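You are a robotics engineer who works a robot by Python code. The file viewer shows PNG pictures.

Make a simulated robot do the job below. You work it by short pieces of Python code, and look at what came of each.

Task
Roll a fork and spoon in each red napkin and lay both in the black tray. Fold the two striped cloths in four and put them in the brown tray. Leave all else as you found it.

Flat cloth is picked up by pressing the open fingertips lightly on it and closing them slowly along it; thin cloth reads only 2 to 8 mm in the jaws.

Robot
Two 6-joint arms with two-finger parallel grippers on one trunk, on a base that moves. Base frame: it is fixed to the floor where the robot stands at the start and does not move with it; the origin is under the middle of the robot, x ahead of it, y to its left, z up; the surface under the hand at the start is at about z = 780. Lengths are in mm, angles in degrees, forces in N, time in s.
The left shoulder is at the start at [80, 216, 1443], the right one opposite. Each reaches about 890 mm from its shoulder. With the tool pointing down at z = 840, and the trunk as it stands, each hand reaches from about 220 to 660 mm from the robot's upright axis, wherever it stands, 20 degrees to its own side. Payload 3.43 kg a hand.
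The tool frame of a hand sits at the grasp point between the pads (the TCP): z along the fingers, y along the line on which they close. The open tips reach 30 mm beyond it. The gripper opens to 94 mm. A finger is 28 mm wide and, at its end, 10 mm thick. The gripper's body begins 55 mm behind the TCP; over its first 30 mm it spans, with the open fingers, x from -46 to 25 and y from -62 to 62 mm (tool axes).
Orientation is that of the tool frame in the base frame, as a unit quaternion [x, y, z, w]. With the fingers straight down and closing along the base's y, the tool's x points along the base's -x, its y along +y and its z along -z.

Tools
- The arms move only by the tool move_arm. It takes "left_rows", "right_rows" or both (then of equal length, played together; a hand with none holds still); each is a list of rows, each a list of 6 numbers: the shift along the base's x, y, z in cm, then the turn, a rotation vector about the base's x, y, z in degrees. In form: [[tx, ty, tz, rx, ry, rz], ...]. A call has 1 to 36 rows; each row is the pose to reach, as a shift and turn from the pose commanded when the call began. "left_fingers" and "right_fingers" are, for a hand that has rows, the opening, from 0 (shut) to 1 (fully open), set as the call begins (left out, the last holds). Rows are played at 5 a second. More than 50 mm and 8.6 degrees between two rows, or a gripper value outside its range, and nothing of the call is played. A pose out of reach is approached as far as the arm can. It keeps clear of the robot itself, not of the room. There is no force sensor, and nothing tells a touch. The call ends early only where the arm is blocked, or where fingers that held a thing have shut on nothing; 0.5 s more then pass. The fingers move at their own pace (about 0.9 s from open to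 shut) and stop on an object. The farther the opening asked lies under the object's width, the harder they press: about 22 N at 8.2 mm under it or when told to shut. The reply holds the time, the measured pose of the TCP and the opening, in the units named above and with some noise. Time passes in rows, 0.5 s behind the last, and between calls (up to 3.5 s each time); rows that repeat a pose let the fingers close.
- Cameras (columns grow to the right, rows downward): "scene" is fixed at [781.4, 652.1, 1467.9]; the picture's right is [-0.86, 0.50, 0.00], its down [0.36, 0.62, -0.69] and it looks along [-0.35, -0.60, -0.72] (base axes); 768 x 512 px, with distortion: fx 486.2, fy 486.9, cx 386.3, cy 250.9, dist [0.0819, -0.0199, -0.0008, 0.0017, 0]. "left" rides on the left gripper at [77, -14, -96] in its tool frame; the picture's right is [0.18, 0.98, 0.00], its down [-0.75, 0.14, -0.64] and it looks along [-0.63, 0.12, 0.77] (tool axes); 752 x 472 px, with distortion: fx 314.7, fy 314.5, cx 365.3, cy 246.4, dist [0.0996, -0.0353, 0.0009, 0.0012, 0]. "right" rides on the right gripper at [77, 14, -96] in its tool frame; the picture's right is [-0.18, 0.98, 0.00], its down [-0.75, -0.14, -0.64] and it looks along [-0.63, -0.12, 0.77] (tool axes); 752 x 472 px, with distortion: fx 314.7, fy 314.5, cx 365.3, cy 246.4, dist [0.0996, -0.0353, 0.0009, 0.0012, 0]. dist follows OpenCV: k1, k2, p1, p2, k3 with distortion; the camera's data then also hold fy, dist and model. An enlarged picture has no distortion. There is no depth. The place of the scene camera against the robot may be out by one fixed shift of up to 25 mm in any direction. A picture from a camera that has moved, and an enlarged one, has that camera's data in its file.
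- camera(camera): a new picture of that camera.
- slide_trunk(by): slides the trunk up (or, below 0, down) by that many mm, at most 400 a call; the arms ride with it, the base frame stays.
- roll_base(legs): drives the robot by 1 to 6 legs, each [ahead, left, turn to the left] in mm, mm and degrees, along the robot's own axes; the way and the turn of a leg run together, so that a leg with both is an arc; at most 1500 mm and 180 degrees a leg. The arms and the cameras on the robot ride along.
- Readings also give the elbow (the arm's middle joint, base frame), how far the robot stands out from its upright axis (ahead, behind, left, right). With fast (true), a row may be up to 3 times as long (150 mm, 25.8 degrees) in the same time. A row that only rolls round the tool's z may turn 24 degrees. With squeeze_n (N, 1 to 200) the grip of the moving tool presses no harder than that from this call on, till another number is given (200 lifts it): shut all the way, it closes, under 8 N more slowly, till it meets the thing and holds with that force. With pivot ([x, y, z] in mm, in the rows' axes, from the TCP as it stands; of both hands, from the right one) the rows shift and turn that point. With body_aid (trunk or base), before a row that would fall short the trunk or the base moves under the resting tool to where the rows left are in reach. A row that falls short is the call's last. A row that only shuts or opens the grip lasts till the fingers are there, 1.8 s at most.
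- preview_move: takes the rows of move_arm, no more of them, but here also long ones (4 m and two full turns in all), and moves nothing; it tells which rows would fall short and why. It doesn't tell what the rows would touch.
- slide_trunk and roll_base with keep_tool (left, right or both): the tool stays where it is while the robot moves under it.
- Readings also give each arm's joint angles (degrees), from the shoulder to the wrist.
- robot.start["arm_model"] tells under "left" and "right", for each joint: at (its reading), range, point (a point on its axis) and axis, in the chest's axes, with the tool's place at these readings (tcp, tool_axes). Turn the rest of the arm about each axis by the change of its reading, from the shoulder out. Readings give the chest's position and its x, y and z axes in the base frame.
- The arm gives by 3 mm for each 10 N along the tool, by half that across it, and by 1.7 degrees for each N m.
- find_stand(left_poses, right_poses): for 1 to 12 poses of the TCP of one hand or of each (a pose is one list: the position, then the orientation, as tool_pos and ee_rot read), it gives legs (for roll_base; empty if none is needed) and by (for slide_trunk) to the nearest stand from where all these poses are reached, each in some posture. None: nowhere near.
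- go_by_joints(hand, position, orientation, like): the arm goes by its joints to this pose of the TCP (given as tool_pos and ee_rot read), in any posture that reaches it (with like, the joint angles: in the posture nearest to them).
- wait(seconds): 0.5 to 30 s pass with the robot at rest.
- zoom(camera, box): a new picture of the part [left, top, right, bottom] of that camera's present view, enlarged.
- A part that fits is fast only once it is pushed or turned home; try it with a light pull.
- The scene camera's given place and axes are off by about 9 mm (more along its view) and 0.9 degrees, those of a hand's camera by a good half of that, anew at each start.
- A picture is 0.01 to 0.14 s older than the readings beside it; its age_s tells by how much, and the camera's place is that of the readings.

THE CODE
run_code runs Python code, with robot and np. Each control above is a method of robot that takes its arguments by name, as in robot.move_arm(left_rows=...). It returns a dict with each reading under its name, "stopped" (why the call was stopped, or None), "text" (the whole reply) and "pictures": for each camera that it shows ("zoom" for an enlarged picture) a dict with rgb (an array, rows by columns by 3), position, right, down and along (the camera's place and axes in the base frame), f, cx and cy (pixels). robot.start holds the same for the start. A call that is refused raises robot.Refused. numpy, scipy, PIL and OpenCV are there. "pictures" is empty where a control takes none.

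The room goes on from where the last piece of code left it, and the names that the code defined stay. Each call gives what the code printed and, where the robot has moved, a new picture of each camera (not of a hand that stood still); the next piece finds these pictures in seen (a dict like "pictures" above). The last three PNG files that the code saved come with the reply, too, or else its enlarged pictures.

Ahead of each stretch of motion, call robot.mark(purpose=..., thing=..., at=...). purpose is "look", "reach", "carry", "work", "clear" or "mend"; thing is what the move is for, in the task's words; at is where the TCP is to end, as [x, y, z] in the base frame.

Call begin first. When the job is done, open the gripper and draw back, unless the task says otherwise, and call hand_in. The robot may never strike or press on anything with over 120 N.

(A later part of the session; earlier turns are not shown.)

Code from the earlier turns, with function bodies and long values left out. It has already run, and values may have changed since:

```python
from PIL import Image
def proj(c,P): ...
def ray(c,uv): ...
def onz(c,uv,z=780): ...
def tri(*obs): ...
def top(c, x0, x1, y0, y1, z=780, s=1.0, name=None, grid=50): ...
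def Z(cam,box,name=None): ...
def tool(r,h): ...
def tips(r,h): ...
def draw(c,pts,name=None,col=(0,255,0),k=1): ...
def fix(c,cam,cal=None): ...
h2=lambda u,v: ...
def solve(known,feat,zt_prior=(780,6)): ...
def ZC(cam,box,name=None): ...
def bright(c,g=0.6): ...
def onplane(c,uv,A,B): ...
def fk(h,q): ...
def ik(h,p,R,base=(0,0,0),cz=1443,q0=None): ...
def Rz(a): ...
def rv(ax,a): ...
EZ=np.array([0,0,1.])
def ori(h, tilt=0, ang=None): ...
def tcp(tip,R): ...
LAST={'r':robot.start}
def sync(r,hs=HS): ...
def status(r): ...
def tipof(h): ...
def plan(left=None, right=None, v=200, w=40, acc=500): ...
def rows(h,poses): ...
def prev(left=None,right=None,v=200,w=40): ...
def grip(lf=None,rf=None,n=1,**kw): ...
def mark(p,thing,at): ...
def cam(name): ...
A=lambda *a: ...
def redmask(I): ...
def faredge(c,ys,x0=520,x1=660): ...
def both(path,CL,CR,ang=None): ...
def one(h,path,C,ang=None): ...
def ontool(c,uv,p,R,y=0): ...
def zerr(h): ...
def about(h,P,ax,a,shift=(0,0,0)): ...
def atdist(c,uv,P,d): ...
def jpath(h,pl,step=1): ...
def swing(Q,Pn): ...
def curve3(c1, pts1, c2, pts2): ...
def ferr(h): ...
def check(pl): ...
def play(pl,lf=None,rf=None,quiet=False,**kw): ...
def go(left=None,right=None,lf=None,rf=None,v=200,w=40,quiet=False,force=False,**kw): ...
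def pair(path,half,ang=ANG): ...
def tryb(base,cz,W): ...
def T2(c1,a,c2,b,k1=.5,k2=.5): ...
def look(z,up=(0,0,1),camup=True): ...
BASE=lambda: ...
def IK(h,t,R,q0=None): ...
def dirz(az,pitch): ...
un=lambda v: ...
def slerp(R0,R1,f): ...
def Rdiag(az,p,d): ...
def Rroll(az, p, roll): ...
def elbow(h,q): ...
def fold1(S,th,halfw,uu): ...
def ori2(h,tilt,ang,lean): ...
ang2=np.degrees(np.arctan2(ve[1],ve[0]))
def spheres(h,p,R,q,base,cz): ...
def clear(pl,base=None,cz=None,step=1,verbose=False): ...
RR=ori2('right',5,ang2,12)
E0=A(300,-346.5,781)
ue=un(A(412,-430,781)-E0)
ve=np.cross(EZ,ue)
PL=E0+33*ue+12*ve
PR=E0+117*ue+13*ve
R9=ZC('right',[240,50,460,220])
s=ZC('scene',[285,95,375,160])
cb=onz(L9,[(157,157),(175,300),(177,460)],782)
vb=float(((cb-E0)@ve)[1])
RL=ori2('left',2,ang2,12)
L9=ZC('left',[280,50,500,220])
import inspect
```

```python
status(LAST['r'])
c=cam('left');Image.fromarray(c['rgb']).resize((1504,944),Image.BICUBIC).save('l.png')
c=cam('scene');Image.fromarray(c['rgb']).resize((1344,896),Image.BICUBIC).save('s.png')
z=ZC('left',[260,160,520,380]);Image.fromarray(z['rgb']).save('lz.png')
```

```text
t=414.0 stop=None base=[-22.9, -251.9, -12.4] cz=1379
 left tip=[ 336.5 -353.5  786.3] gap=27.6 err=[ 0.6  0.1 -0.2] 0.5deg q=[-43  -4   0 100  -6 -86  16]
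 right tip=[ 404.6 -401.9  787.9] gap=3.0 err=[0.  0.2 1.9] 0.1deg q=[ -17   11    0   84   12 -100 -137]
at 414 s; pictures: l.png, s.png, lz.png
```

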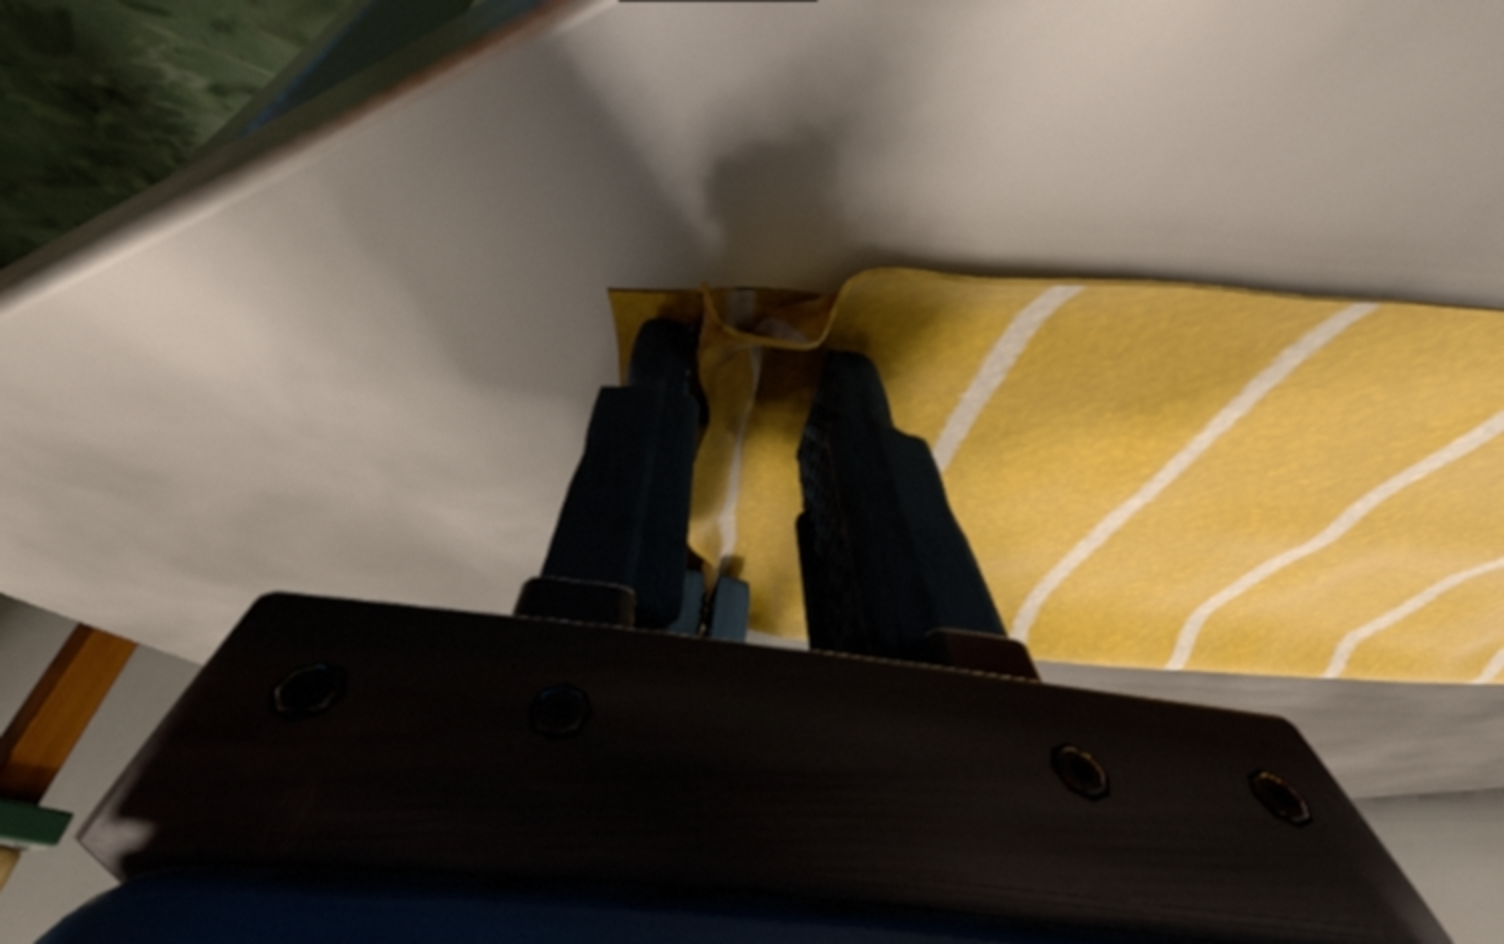

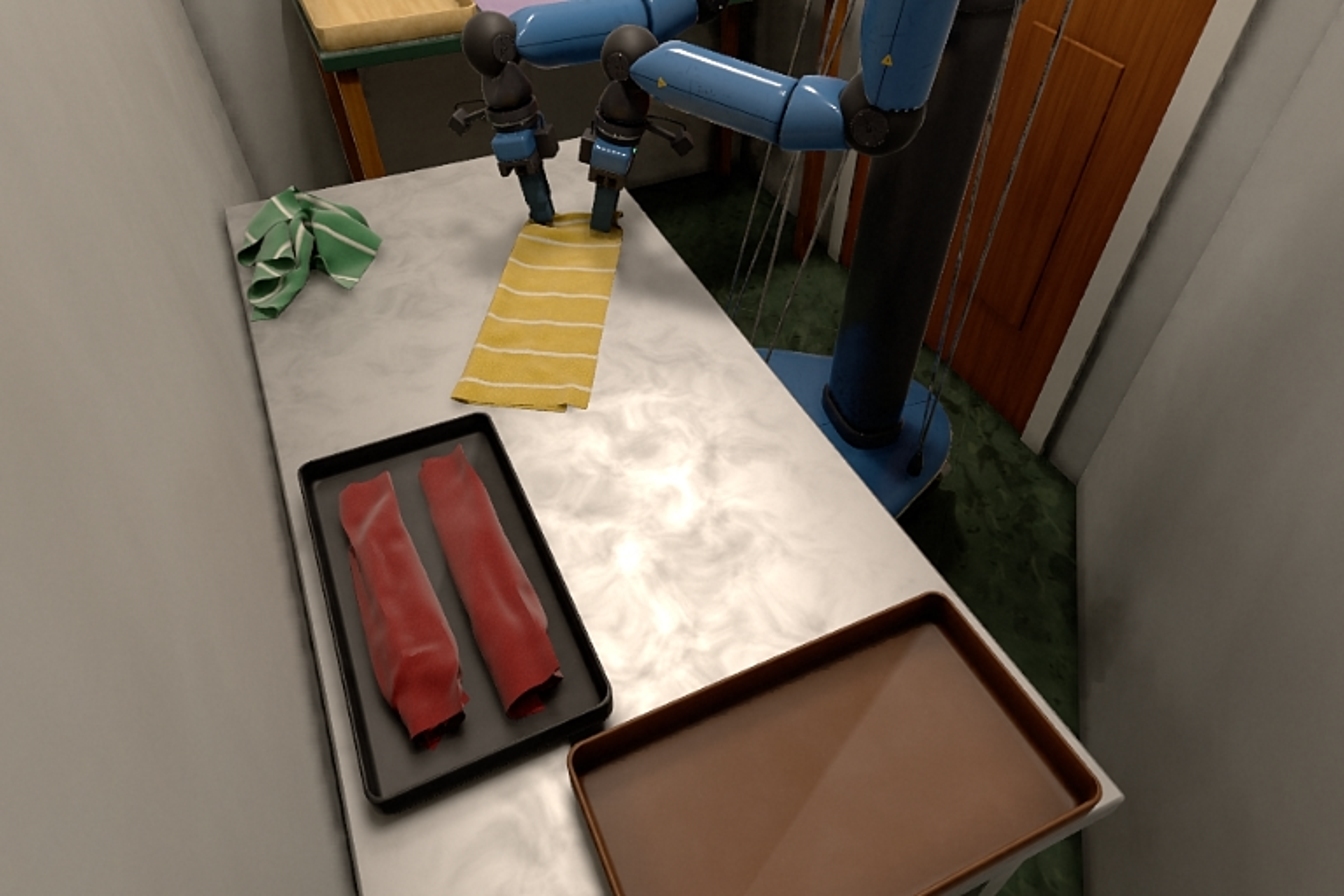

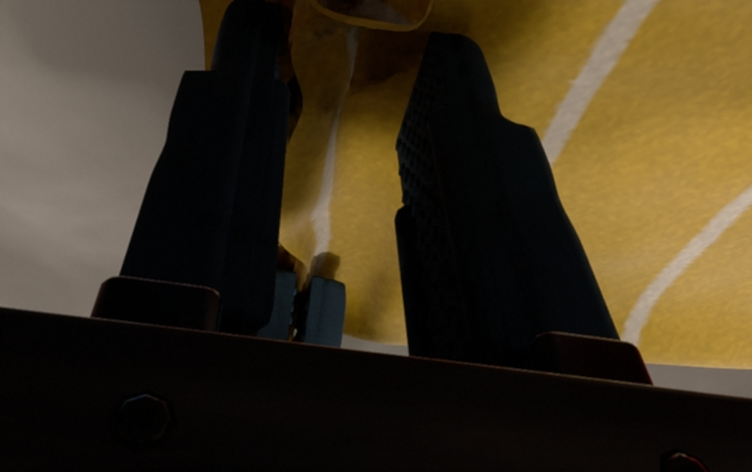

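```python
t=tipof('left').copy();t[2]=781.5
mark('reach','yellow striped cloth',tcp(t,RL))
go(left=[(t,RL)],v=40)
print(zerr('left'))
grip(lf=0,squeeze_n=20)
c=cam('left');Image.fromarray(bright(c,0.7)['rgb'] if isinstance(bright(c,0.7),dict) else bright(c,0.7)).resize((1504,944),Image.BICUBIC).save('l.png')
```

```text
t=414.6 stop=None base=[-22.9, -251.9, -12.4] cz=1379
 left tip=[ 336.5 -354.   784.9] gap=27.3 err=[ 0.6 -0.3  3.4] 0.5deg q=[-43  -4   0 100  -6 -86  16]
 right tip=[ 404.3 -401.7  788. ] gap=3.0 err=[-0.3  0.4  2. ] 0.2deg q=[ -17   11    0   84   12 -100 -137]
3.373447810677021
t=419.8 stop=None base=[-22.9, -251.9, -12.4] cz=1379
 left tip=[ 336.6 -354.8  784.9] gap=3.3 err=[ 0.7 -0.9  3.4] 0.5deg q=[-42  -4   0 100  -6 -85  16]
 right tip=[ 404.3 -401.9  788. ] gap=3.0 err=[-0.3  0.2  2. ] 0.1deg q=[ -17   11    0   84   12 -100 -137]
at 420 s; pictures: scene, left, l.png
```

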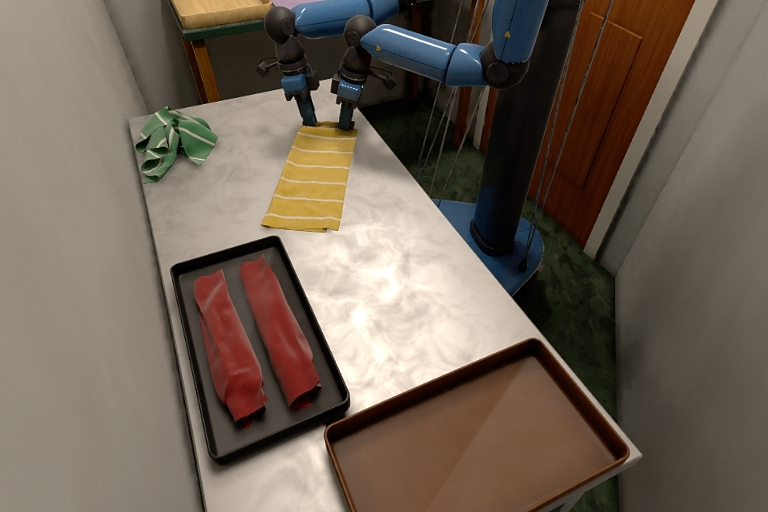

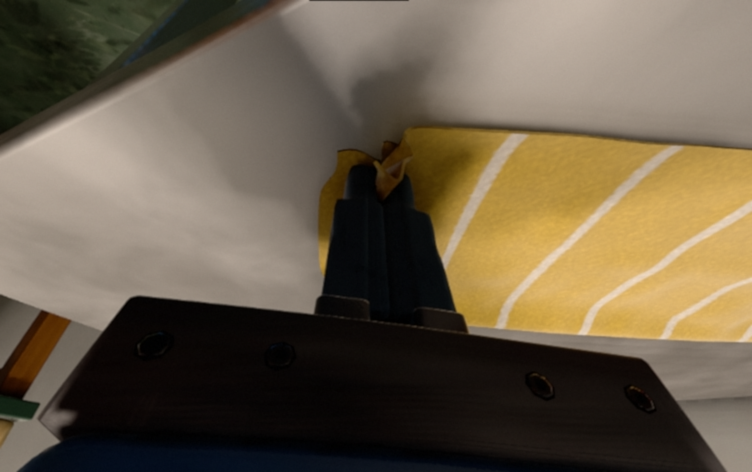

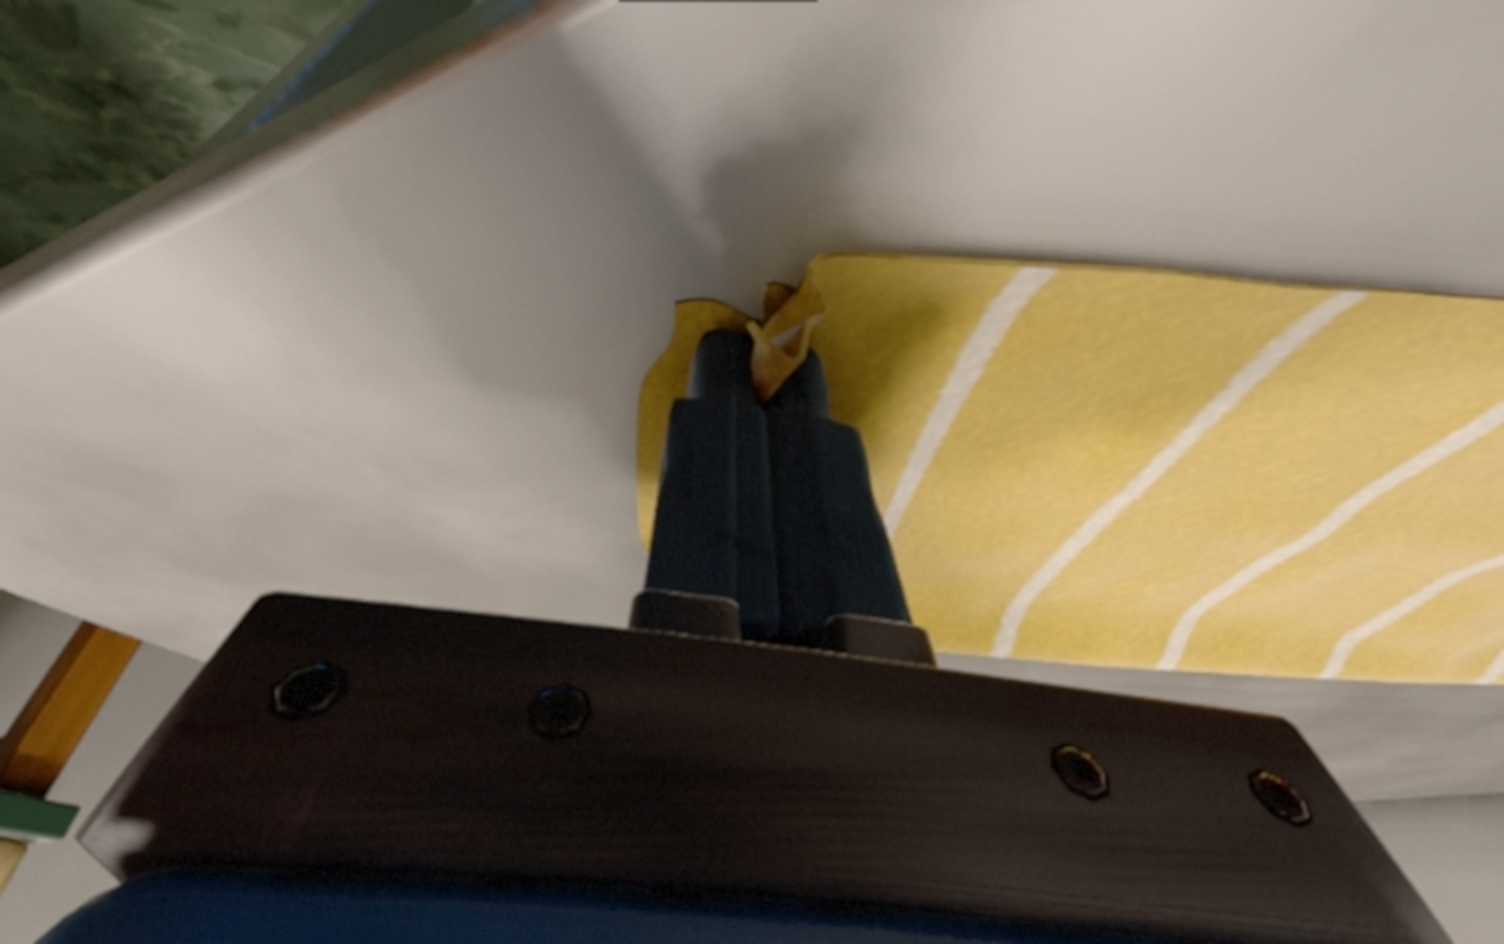

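```python
tl=tipof('left').copy();tr=tipof('right').copy()
mark('carry','yellow striped cloth',tcp(tl+45*EZ+8*ve,RL))
go(left=[(tl+48*EZ+8*ve,RL)],right=[(tr+44*EZ+8*ve,RR)],v=80,lf=0,rf=0,squeeze_n=200)
c=cam('left');Image.fromarray(c['rgb']).resize((1504,944),Image.BICUBIC).save('l.png')
z=ZC('scene',[250,80,410,190]);Image.fromarray(z['rgb']).save('sz.png')
```

```text
t=421.5 stop=None base=[-23.0, -251.9, -12.4] cz=1379
 left tip=[ 341.6 -347.6  828.7] gap=2.9 err=[ 0.9 -0.2 -0.8] 0.4deg q=[-41  -4   0 108  -5 -93  14]
 right tip=[ 409.2 -395.3  830.8] gap=3.0 err=[0.  0.3 0.8] 0.4deg q=[ -17   12    0   90   12 -107 -134]
at 421 s; pictures: scene, right, left, l.png, sz.png
```

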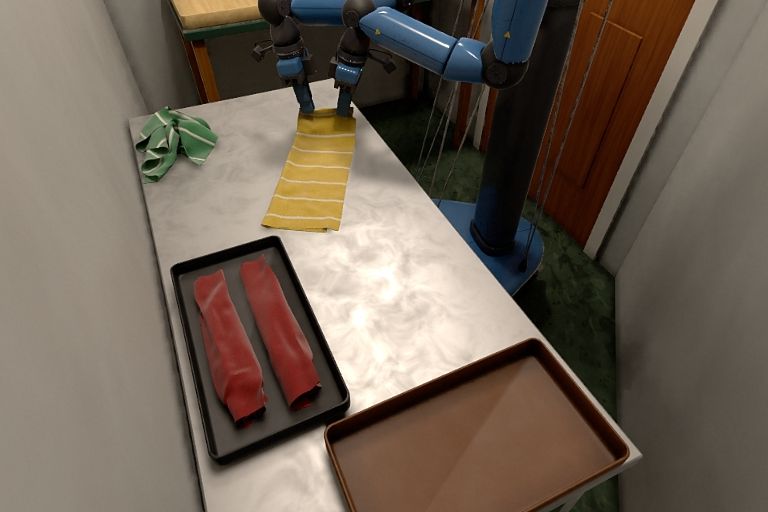

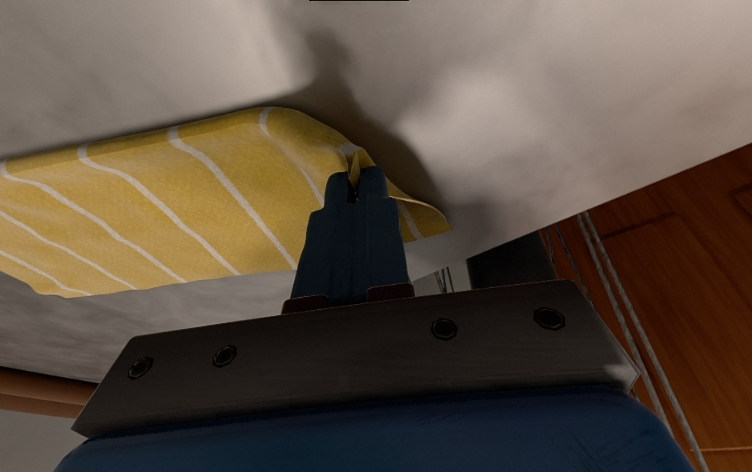

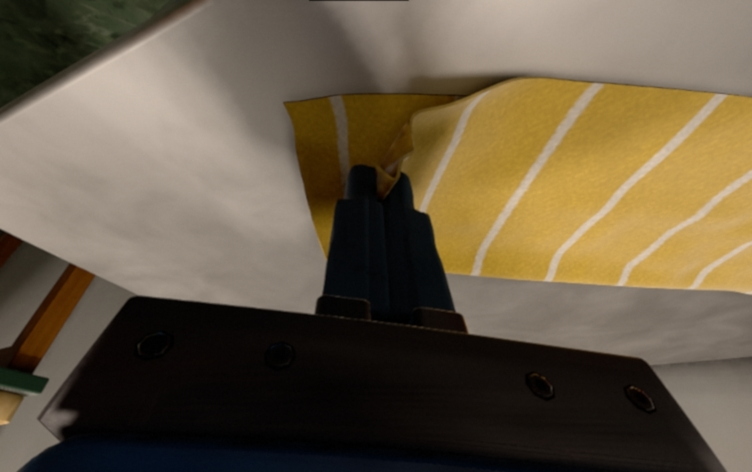

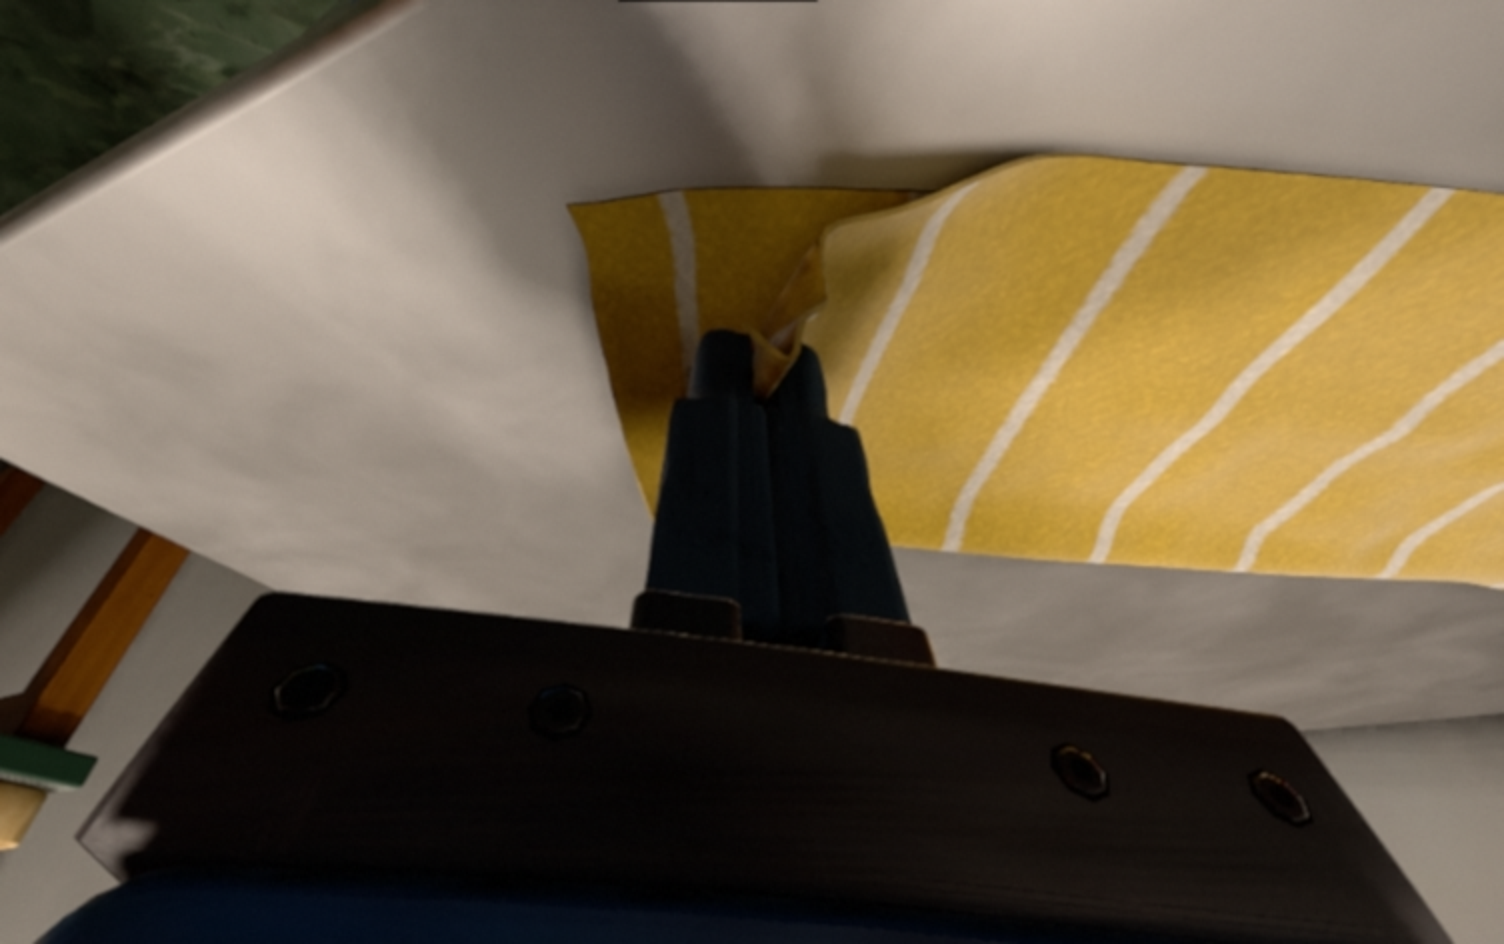

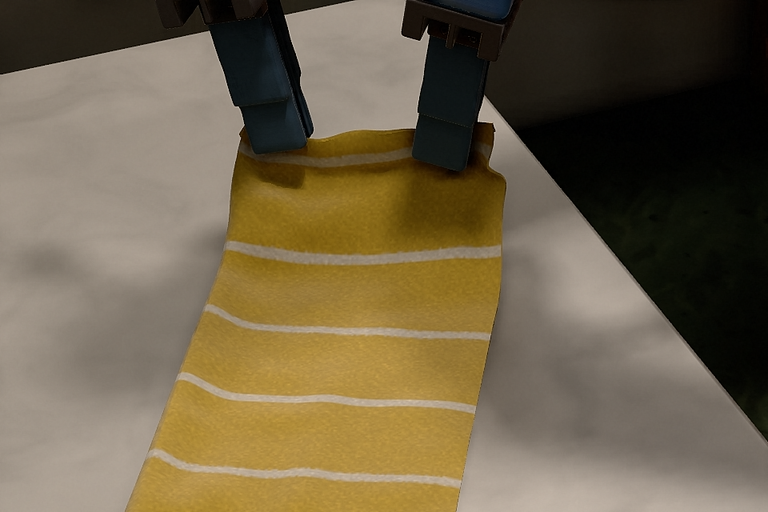

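```python
cl=cam('left');cr=cam('right')
def uvw(p): p=np.array(p)-E0;return np.round([p@ue,p@ve,p[2]],1)
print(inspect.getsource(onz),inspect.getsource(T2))
for nm,uv in dict(corner=(569,206),st1=(671,193),e1=(600,350),e2=(645,500),s3=(1193,168),s4=(1441,189),s3f=(955,548),s4f=(1097,560),s5f=(1243,570),s6f=(1388,576),bedge=(900,189)).items():
    print(nm,uvw(onz(cl,np.array(uv)*0.5,783)))
print(T2(cl,(569,206),cr,(451,228),0.5,1))
print(uvw(tipof('left')),uvw(tipof('right')),vb)
z=ZC('right',[320,120,480,260]);Image.fromarray(bright(z,0.7)['rgb'] if isinstance(bright(z,0.7),dict) else bright(z,0.7)).save('rz.png')
z=ZC('left',[260,60,540,280]);Image.fromarray(bright(z,0.7)['rgb'] if isinstance(bright(z,0.7),dict) else bright(z,0.7)).save('lz.png')
```

```text
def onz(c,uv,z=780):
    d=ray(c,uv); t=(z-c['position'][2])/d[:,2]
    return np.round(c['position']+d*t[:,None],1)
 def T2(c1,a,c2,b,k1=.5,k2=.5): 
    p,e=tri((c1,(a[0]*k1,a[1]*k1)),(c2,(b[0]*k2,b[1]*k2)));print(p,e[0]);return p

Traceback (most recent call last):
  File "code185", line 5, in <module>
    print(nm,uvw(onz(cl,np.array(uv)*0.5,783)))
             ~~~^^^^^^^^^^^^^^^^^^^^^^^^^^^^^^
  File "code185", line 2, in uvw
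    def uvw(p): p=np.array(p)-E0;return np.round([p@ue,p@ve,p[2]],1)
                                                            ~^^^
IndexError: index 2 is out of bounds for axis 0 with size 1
at 421 s; pictures: none, as the robot has not moved
```

```python
def uvw(p): p=np.array(p,float).ravel()-E0;return np.round([p@ue,p@ve,p[2]],1)
for nm,uv in dict(corner=(569,206),st1=(671,193),e1=(600,350),e2=(645,500),s3=(1193,168),s4=(1441,189),s3f=(955,548),s4f=(1097,560),s5f=(1243,570),s6f=(1388,576),bedge=(900,189)).items():
    print(nm,uvw(onz(cl,np.array(uv)*0.5,783)))
print(uvw(T2(cl,(569,206),cr,(451,228),0.5,1)))
print(uvw(tipof('left')),uvw(tipof('right')),vb)
def sv(c,name,g=0.7,s=1):
    b=bright(c,g);b=b['rgb'] if isinstance(b,dict) else b
    im=Image.fromarray(b)
    if s!=1: im=im.resize((int(im.width*s),int(im.height*s)),Image.BICUBIC)
    im.save(name)
sv(ZC('right',[320,120,480,260]),'rz.png');sv(ZC('left',[260,60,540,280]),'lz.png')
```

```text
corner [ 23.5 -20.4   2. ]
st1 [16.5  3.3  2. ]
e1 [ 65.9 -13.7   2. ]
e2 [137.8   2.8   2. ]
s3 [ -5.2 117.5   2. ]
s4 [ -8.3 174.7   2. ]
s3f [150.8 135.1   2. ]
s4f [149.6 197.1   2. ]
s5f [146.6 259.8   2. ]
s6f [140.7 320.1   2. ]
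bedge [ 7.6 55.7  2. ]
[ 308.7 -377.7  779.4] 1.1
[ 25.6 -19.8  -1.6]
[33.  23.6 48.5] [117.  26.  49.] -6.384368961791516
at 421 s; pictures: rz.png, lz.png
```

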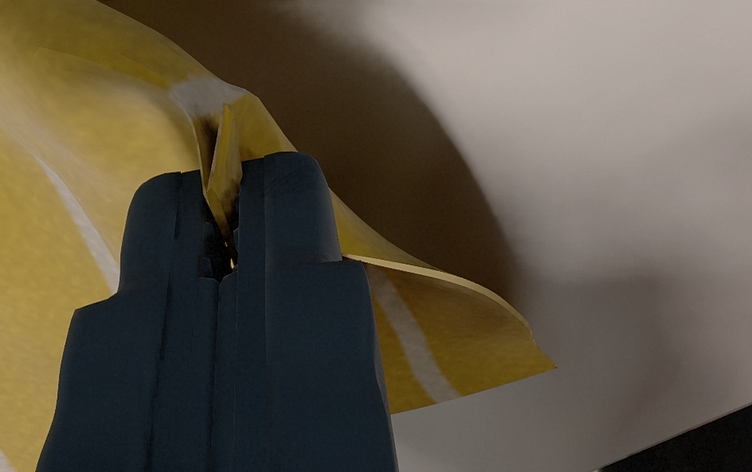

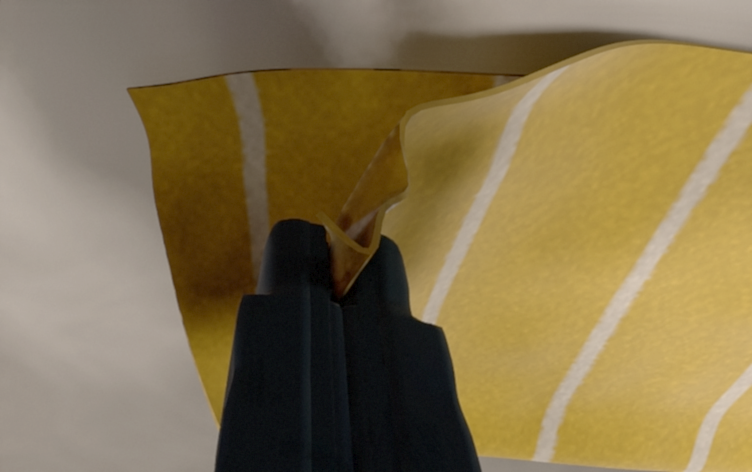

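```python
tl=E0+35*ue+16*ve+9*EZ;tr=E0+117*ue+18*ve+6*EZ
mark('mend','yellow striped cloth',tcp(tl,RL))
go(left=[(tl,RL)],right=[(tr,RR)],v=70)
cl=cam('left');sv(cl,'l.png',0.8,2)
sv(ZC('left',[270,90,490,260]),'lz.png')
```

```text
t=423.1 stop=None base=[-22.9, -251.9, -12.4] cz=1379
 left tip=[ 338.8 -354.3  789.4] gap=2.9 err=[ 1.   0.4 -0.6] 0.4deg q=[-42  -3   0 101  -5 -86  16]
 right tip=[ 404.6 -402.   788.3] gap=3.0 err=[0.1 0.  1.3] 0.3deg q=[ -16   11    0   84   12 -100 -137]
at 423 s; pictures: scene, right, left, l.png, lz.png
```

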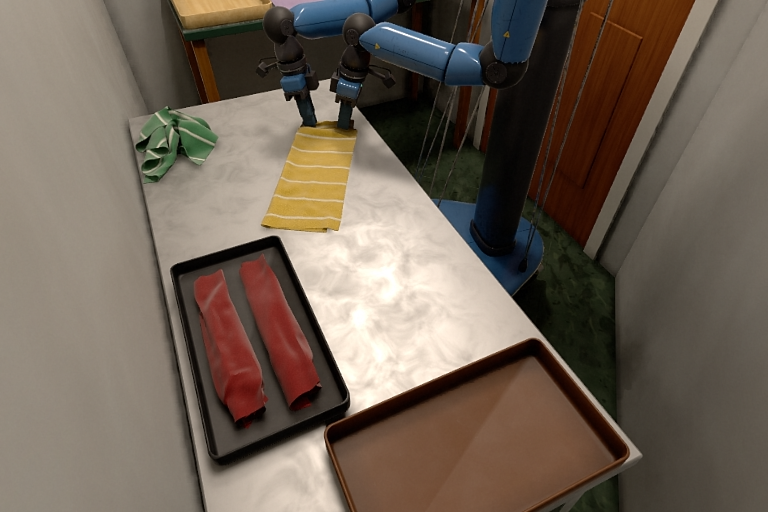

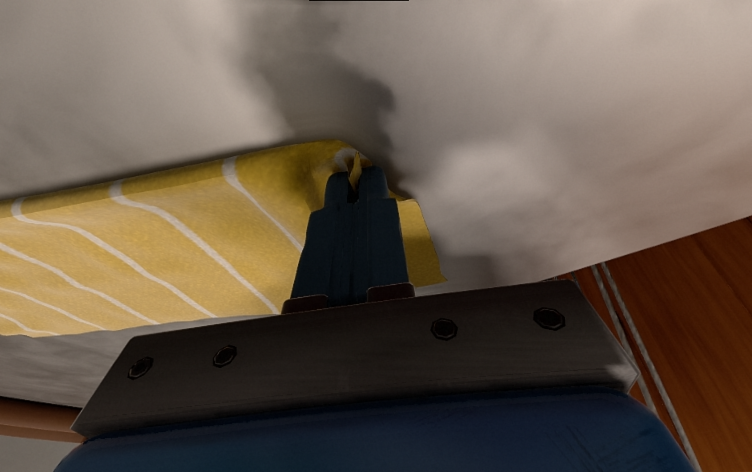

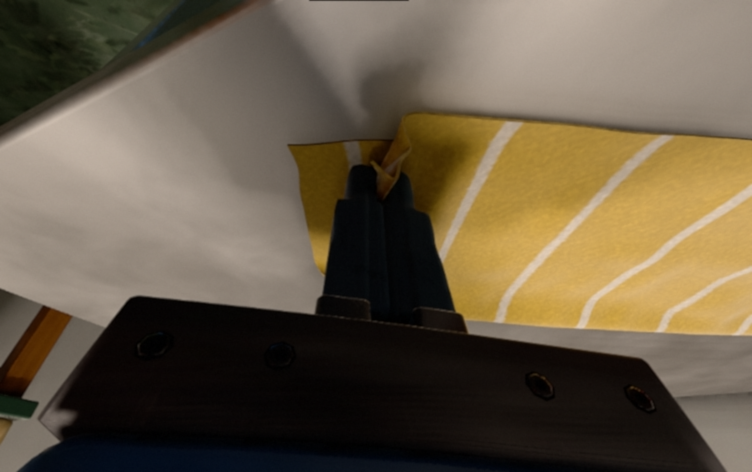

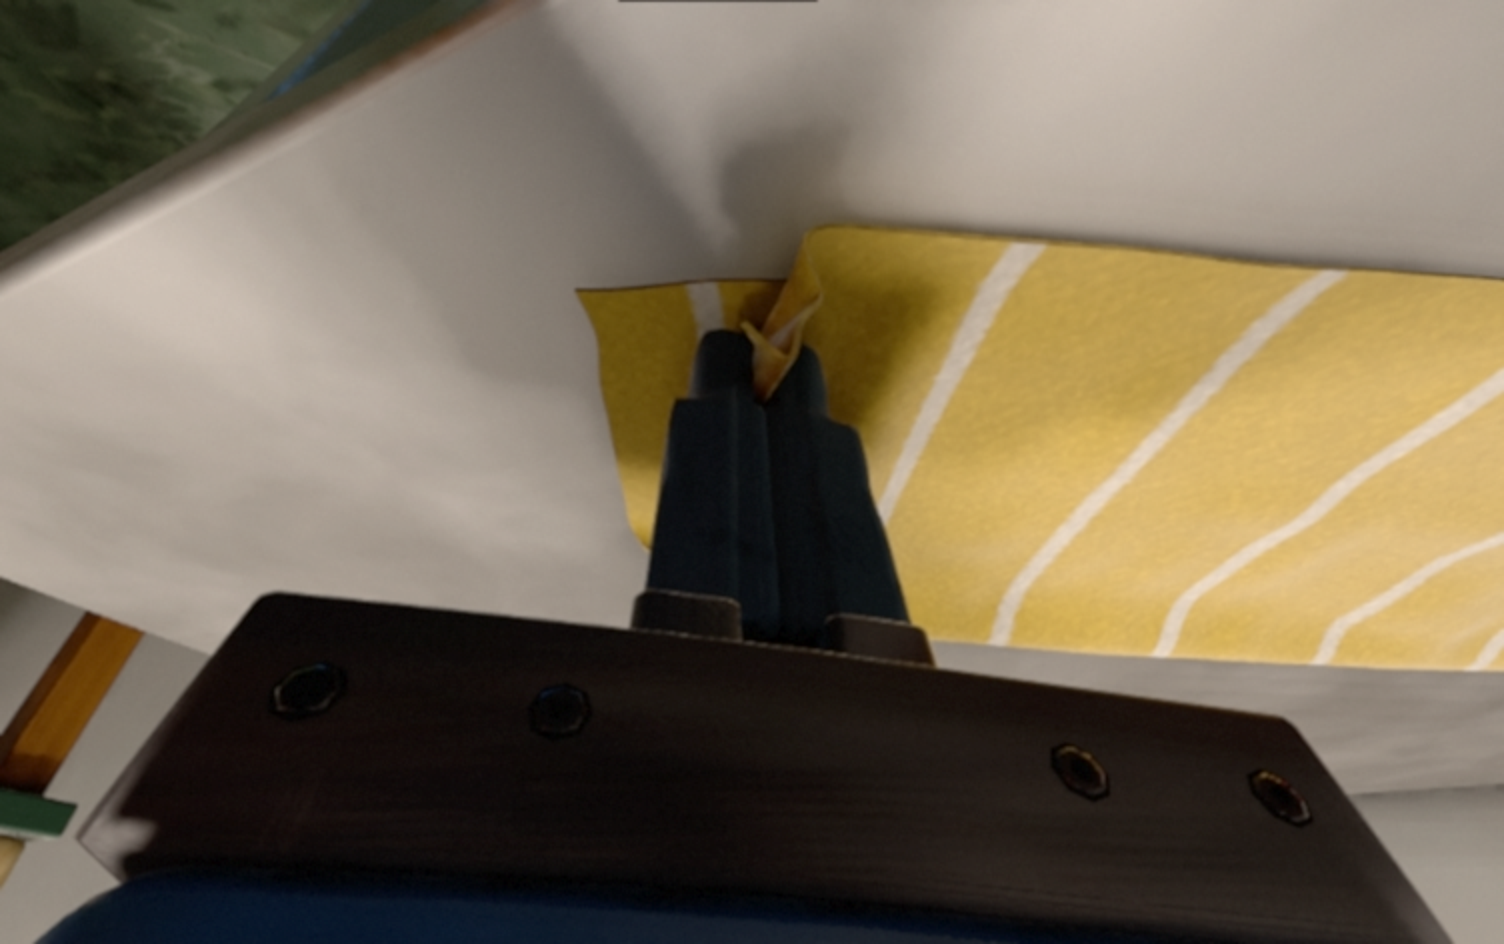

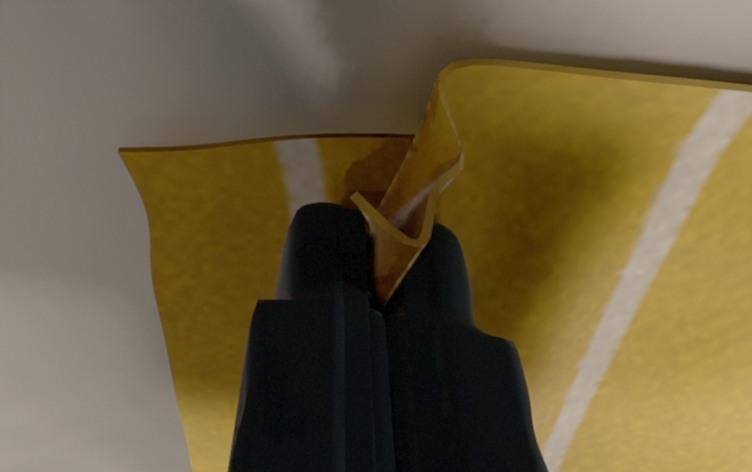

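```python
cr=cam('right')
for nm,uv in dict(corner=(576,290),st1=(703,283),e1=(598,350),e2=(610,430),e3=(630,525),s2=(1025,243),s3=(1335,270),tcor=(815,228)).items():
    print(nm,uvw(onz(cl,np.array(uv)*0.5,782)))
print(uvw(T2(cl,(576,290),cr,(447,281),0.5,1)))
print(uvw(tipof('left')))
```

```text
corner [ 20. -20.   1.]
st1 [14.3  4.6  1. ]
e1 [ 34.5 -16.    1. ]
e2 [ 59.6 -13.3   1. ]
e3 [100.9  -7.2   1. ]
s2 [-2.3 61.8  1. ]
s3 [ -4.5 120.1   1. ]
tcor [ 0.2 23.2  1. ]
[ 305.6 -375.3  779.7] 0.7
[ 21.7 -19.7  -1.3]
[35. 16.  9.]
at 423 s; pictures: none, as the robot has not moved
```

```python
RL=ori2('left',2,ang2,13)
t1=E0+42*ue+16*ve+5.3*EZ;t2=E0+42*ue+6*ve+5.3*EZ
pl=plan(left=[(t1,RL),(t2,RL)],v=30);print(clear(pl))
mark('mend','yellow striped cloth',tcp(t2,RL))
if min(clear(pl))>=10:
    go(left=[(t1,RL)],v=40,quiet=True)
    go(left=[(t2,RL)],v=40,lf=33)
cl=cam('left');sv(cl,'l.png',0.8,2)
sv(ZC('left',[270,90,490,260]),'lz.png')
```

```text
[25, 23, 20, 20, 20, 21, 21]
t=424.7 stop=None base=[-22.9, -251.9, -12.4] cz=1379
 left tip=[ 338.1 -366.4  785.7] gap=32.9 err=[ 0.8  0.4 -0.6] 0.3deg q=[-44  -2   0  99  -6 -85  18]
 right tip=[ 404.6 -402.   788.3] gap=3.0 err=[0.1 0.  1.3] 0.3deg q=[ -16   11    0   84   12 -100 -137]
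at 425 s; pictures: scene, left, l.png, lz.png
```

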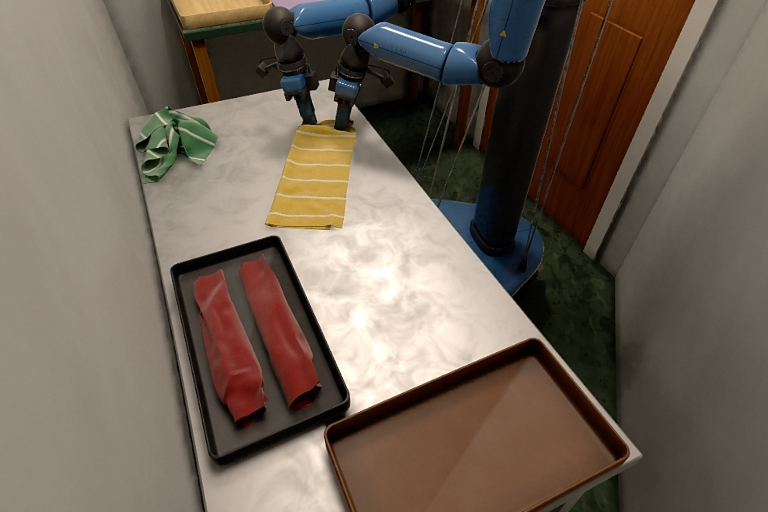

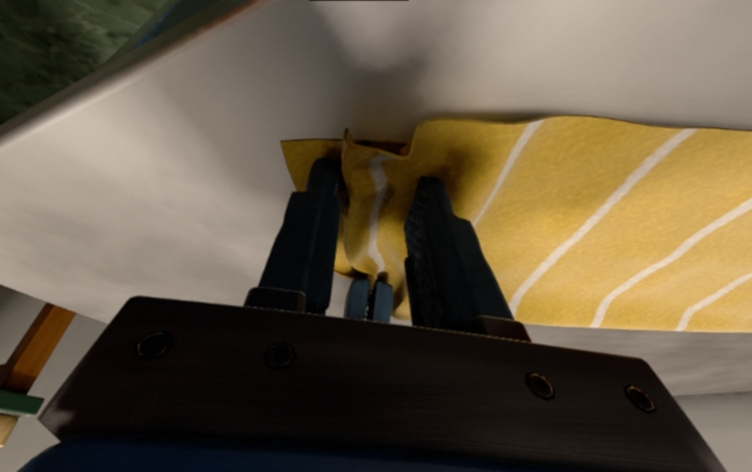

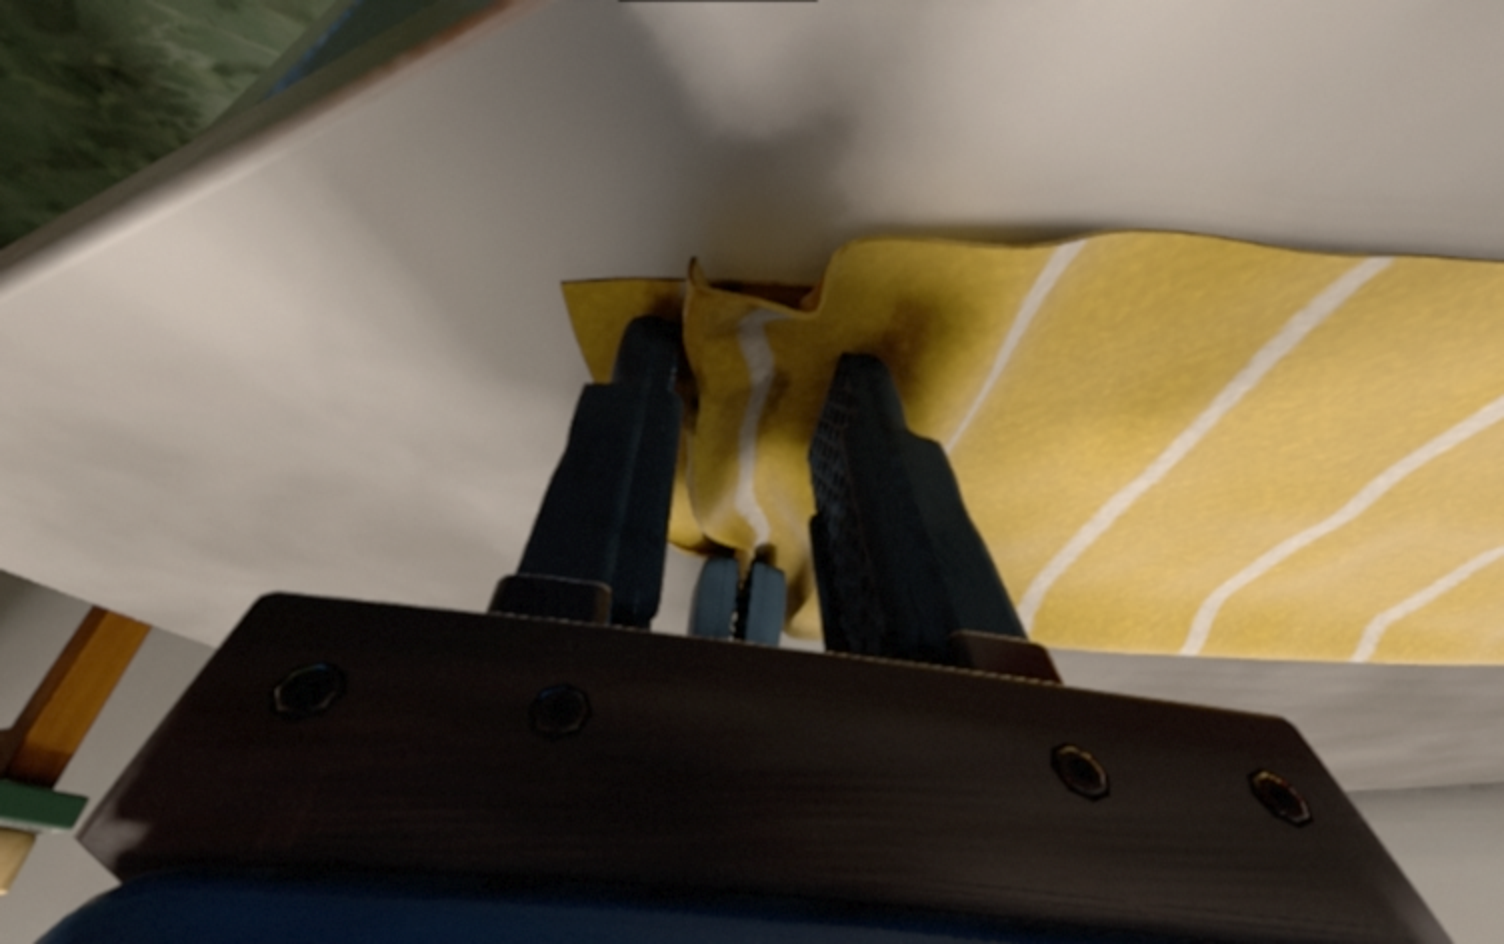

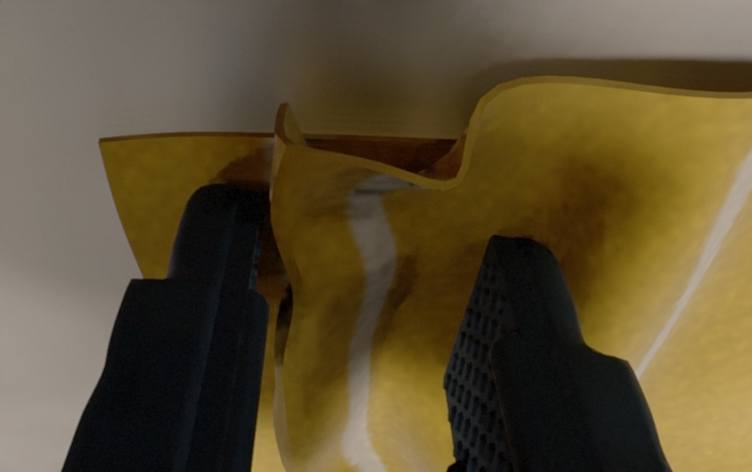

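```python
cr=cam('right')
for nm,uv in dict(corner=(562,283),e1=(595,380),st1=(686,281),e3=(670,543),s2=(1075,240),s3=(1380,258),tcor=(695,260),s3f=(1025,620),s4f=(1190,653)).items():
    print(nm,uvw(onz(cl,np.array(uv)*0.5,782)))
sv(ZC('right',[280,110,500,300]),'rz.png')
sv(ZC('scene',[270,100,390,180]),'sz.png')
```

```text
corner [ 22.8 -31.9   1. ]
e1 [ 46.6 -26.4   1. ]
st1 [18.4 -9.   1. ]
e3 [111.6  -4.8   1. ]
s2 [ 0.6 57.3  1. ]
s3 [ -2.9 110.7   1. ]
tcor [13.8 -7.8  1. ]
s3f [142.6 127.5   1. ]
s4f [157.5 201.7   1. ]
at 425 s; pictures: rz.png, sz.png
```

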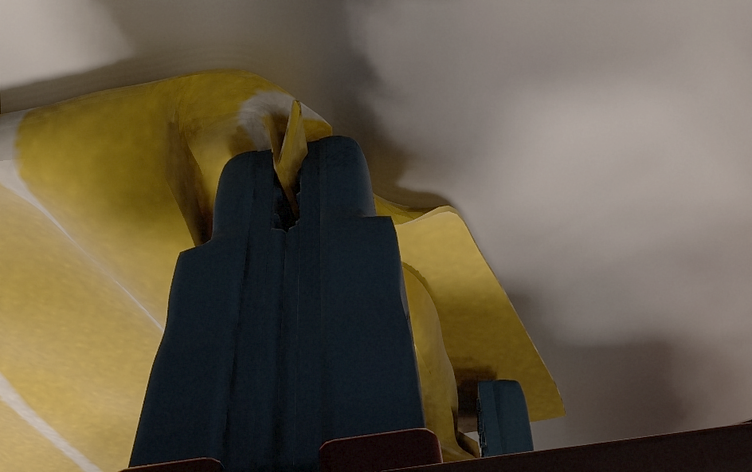

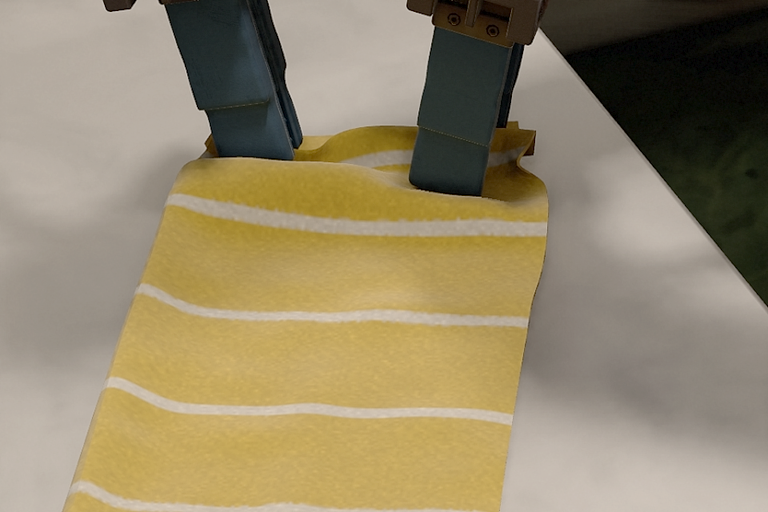

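```python
t2=E0+42*ue-2.5*ve+0.6*EZ
mark('reach','yellow striped cloth',tcp(t2,RL))
go(left=[(E0+42*ue+1*ve+8*EZ,RL),(t2+5*EZ,RL),(t2,RL)],v=35)
cl=cam('left');sv(cl,'l.png',0.8,2)
sv(ZC('left',[270,90,490,260]),'lz.png')
for nm,uv in dict(corner=(590,283)).items():
    print(nm,uvw(onz(cl,np.array(uv)*0.5,782)))
```

```text
t=425.8 stop=None base=[-22.9, -251.9, -12.4] cz=1379
 left tip=[ 333.  -374.2  785.3] gap=32.9 err=[ 0.7 -0.5  3.7] 0.4deg q=[-45  -2   0  98  -6 -84  19]
 right tip=[ 404.1 -401.6  788.3] gap=3.0 err=[-0.3  0.4  1.3] 0.3deg q=[ -16   11    0   83   12 -100 -137]
corner [ 22.1 -36.2   1. ]
at 426 s; pictures: scene, left, l.png, lz.png
```

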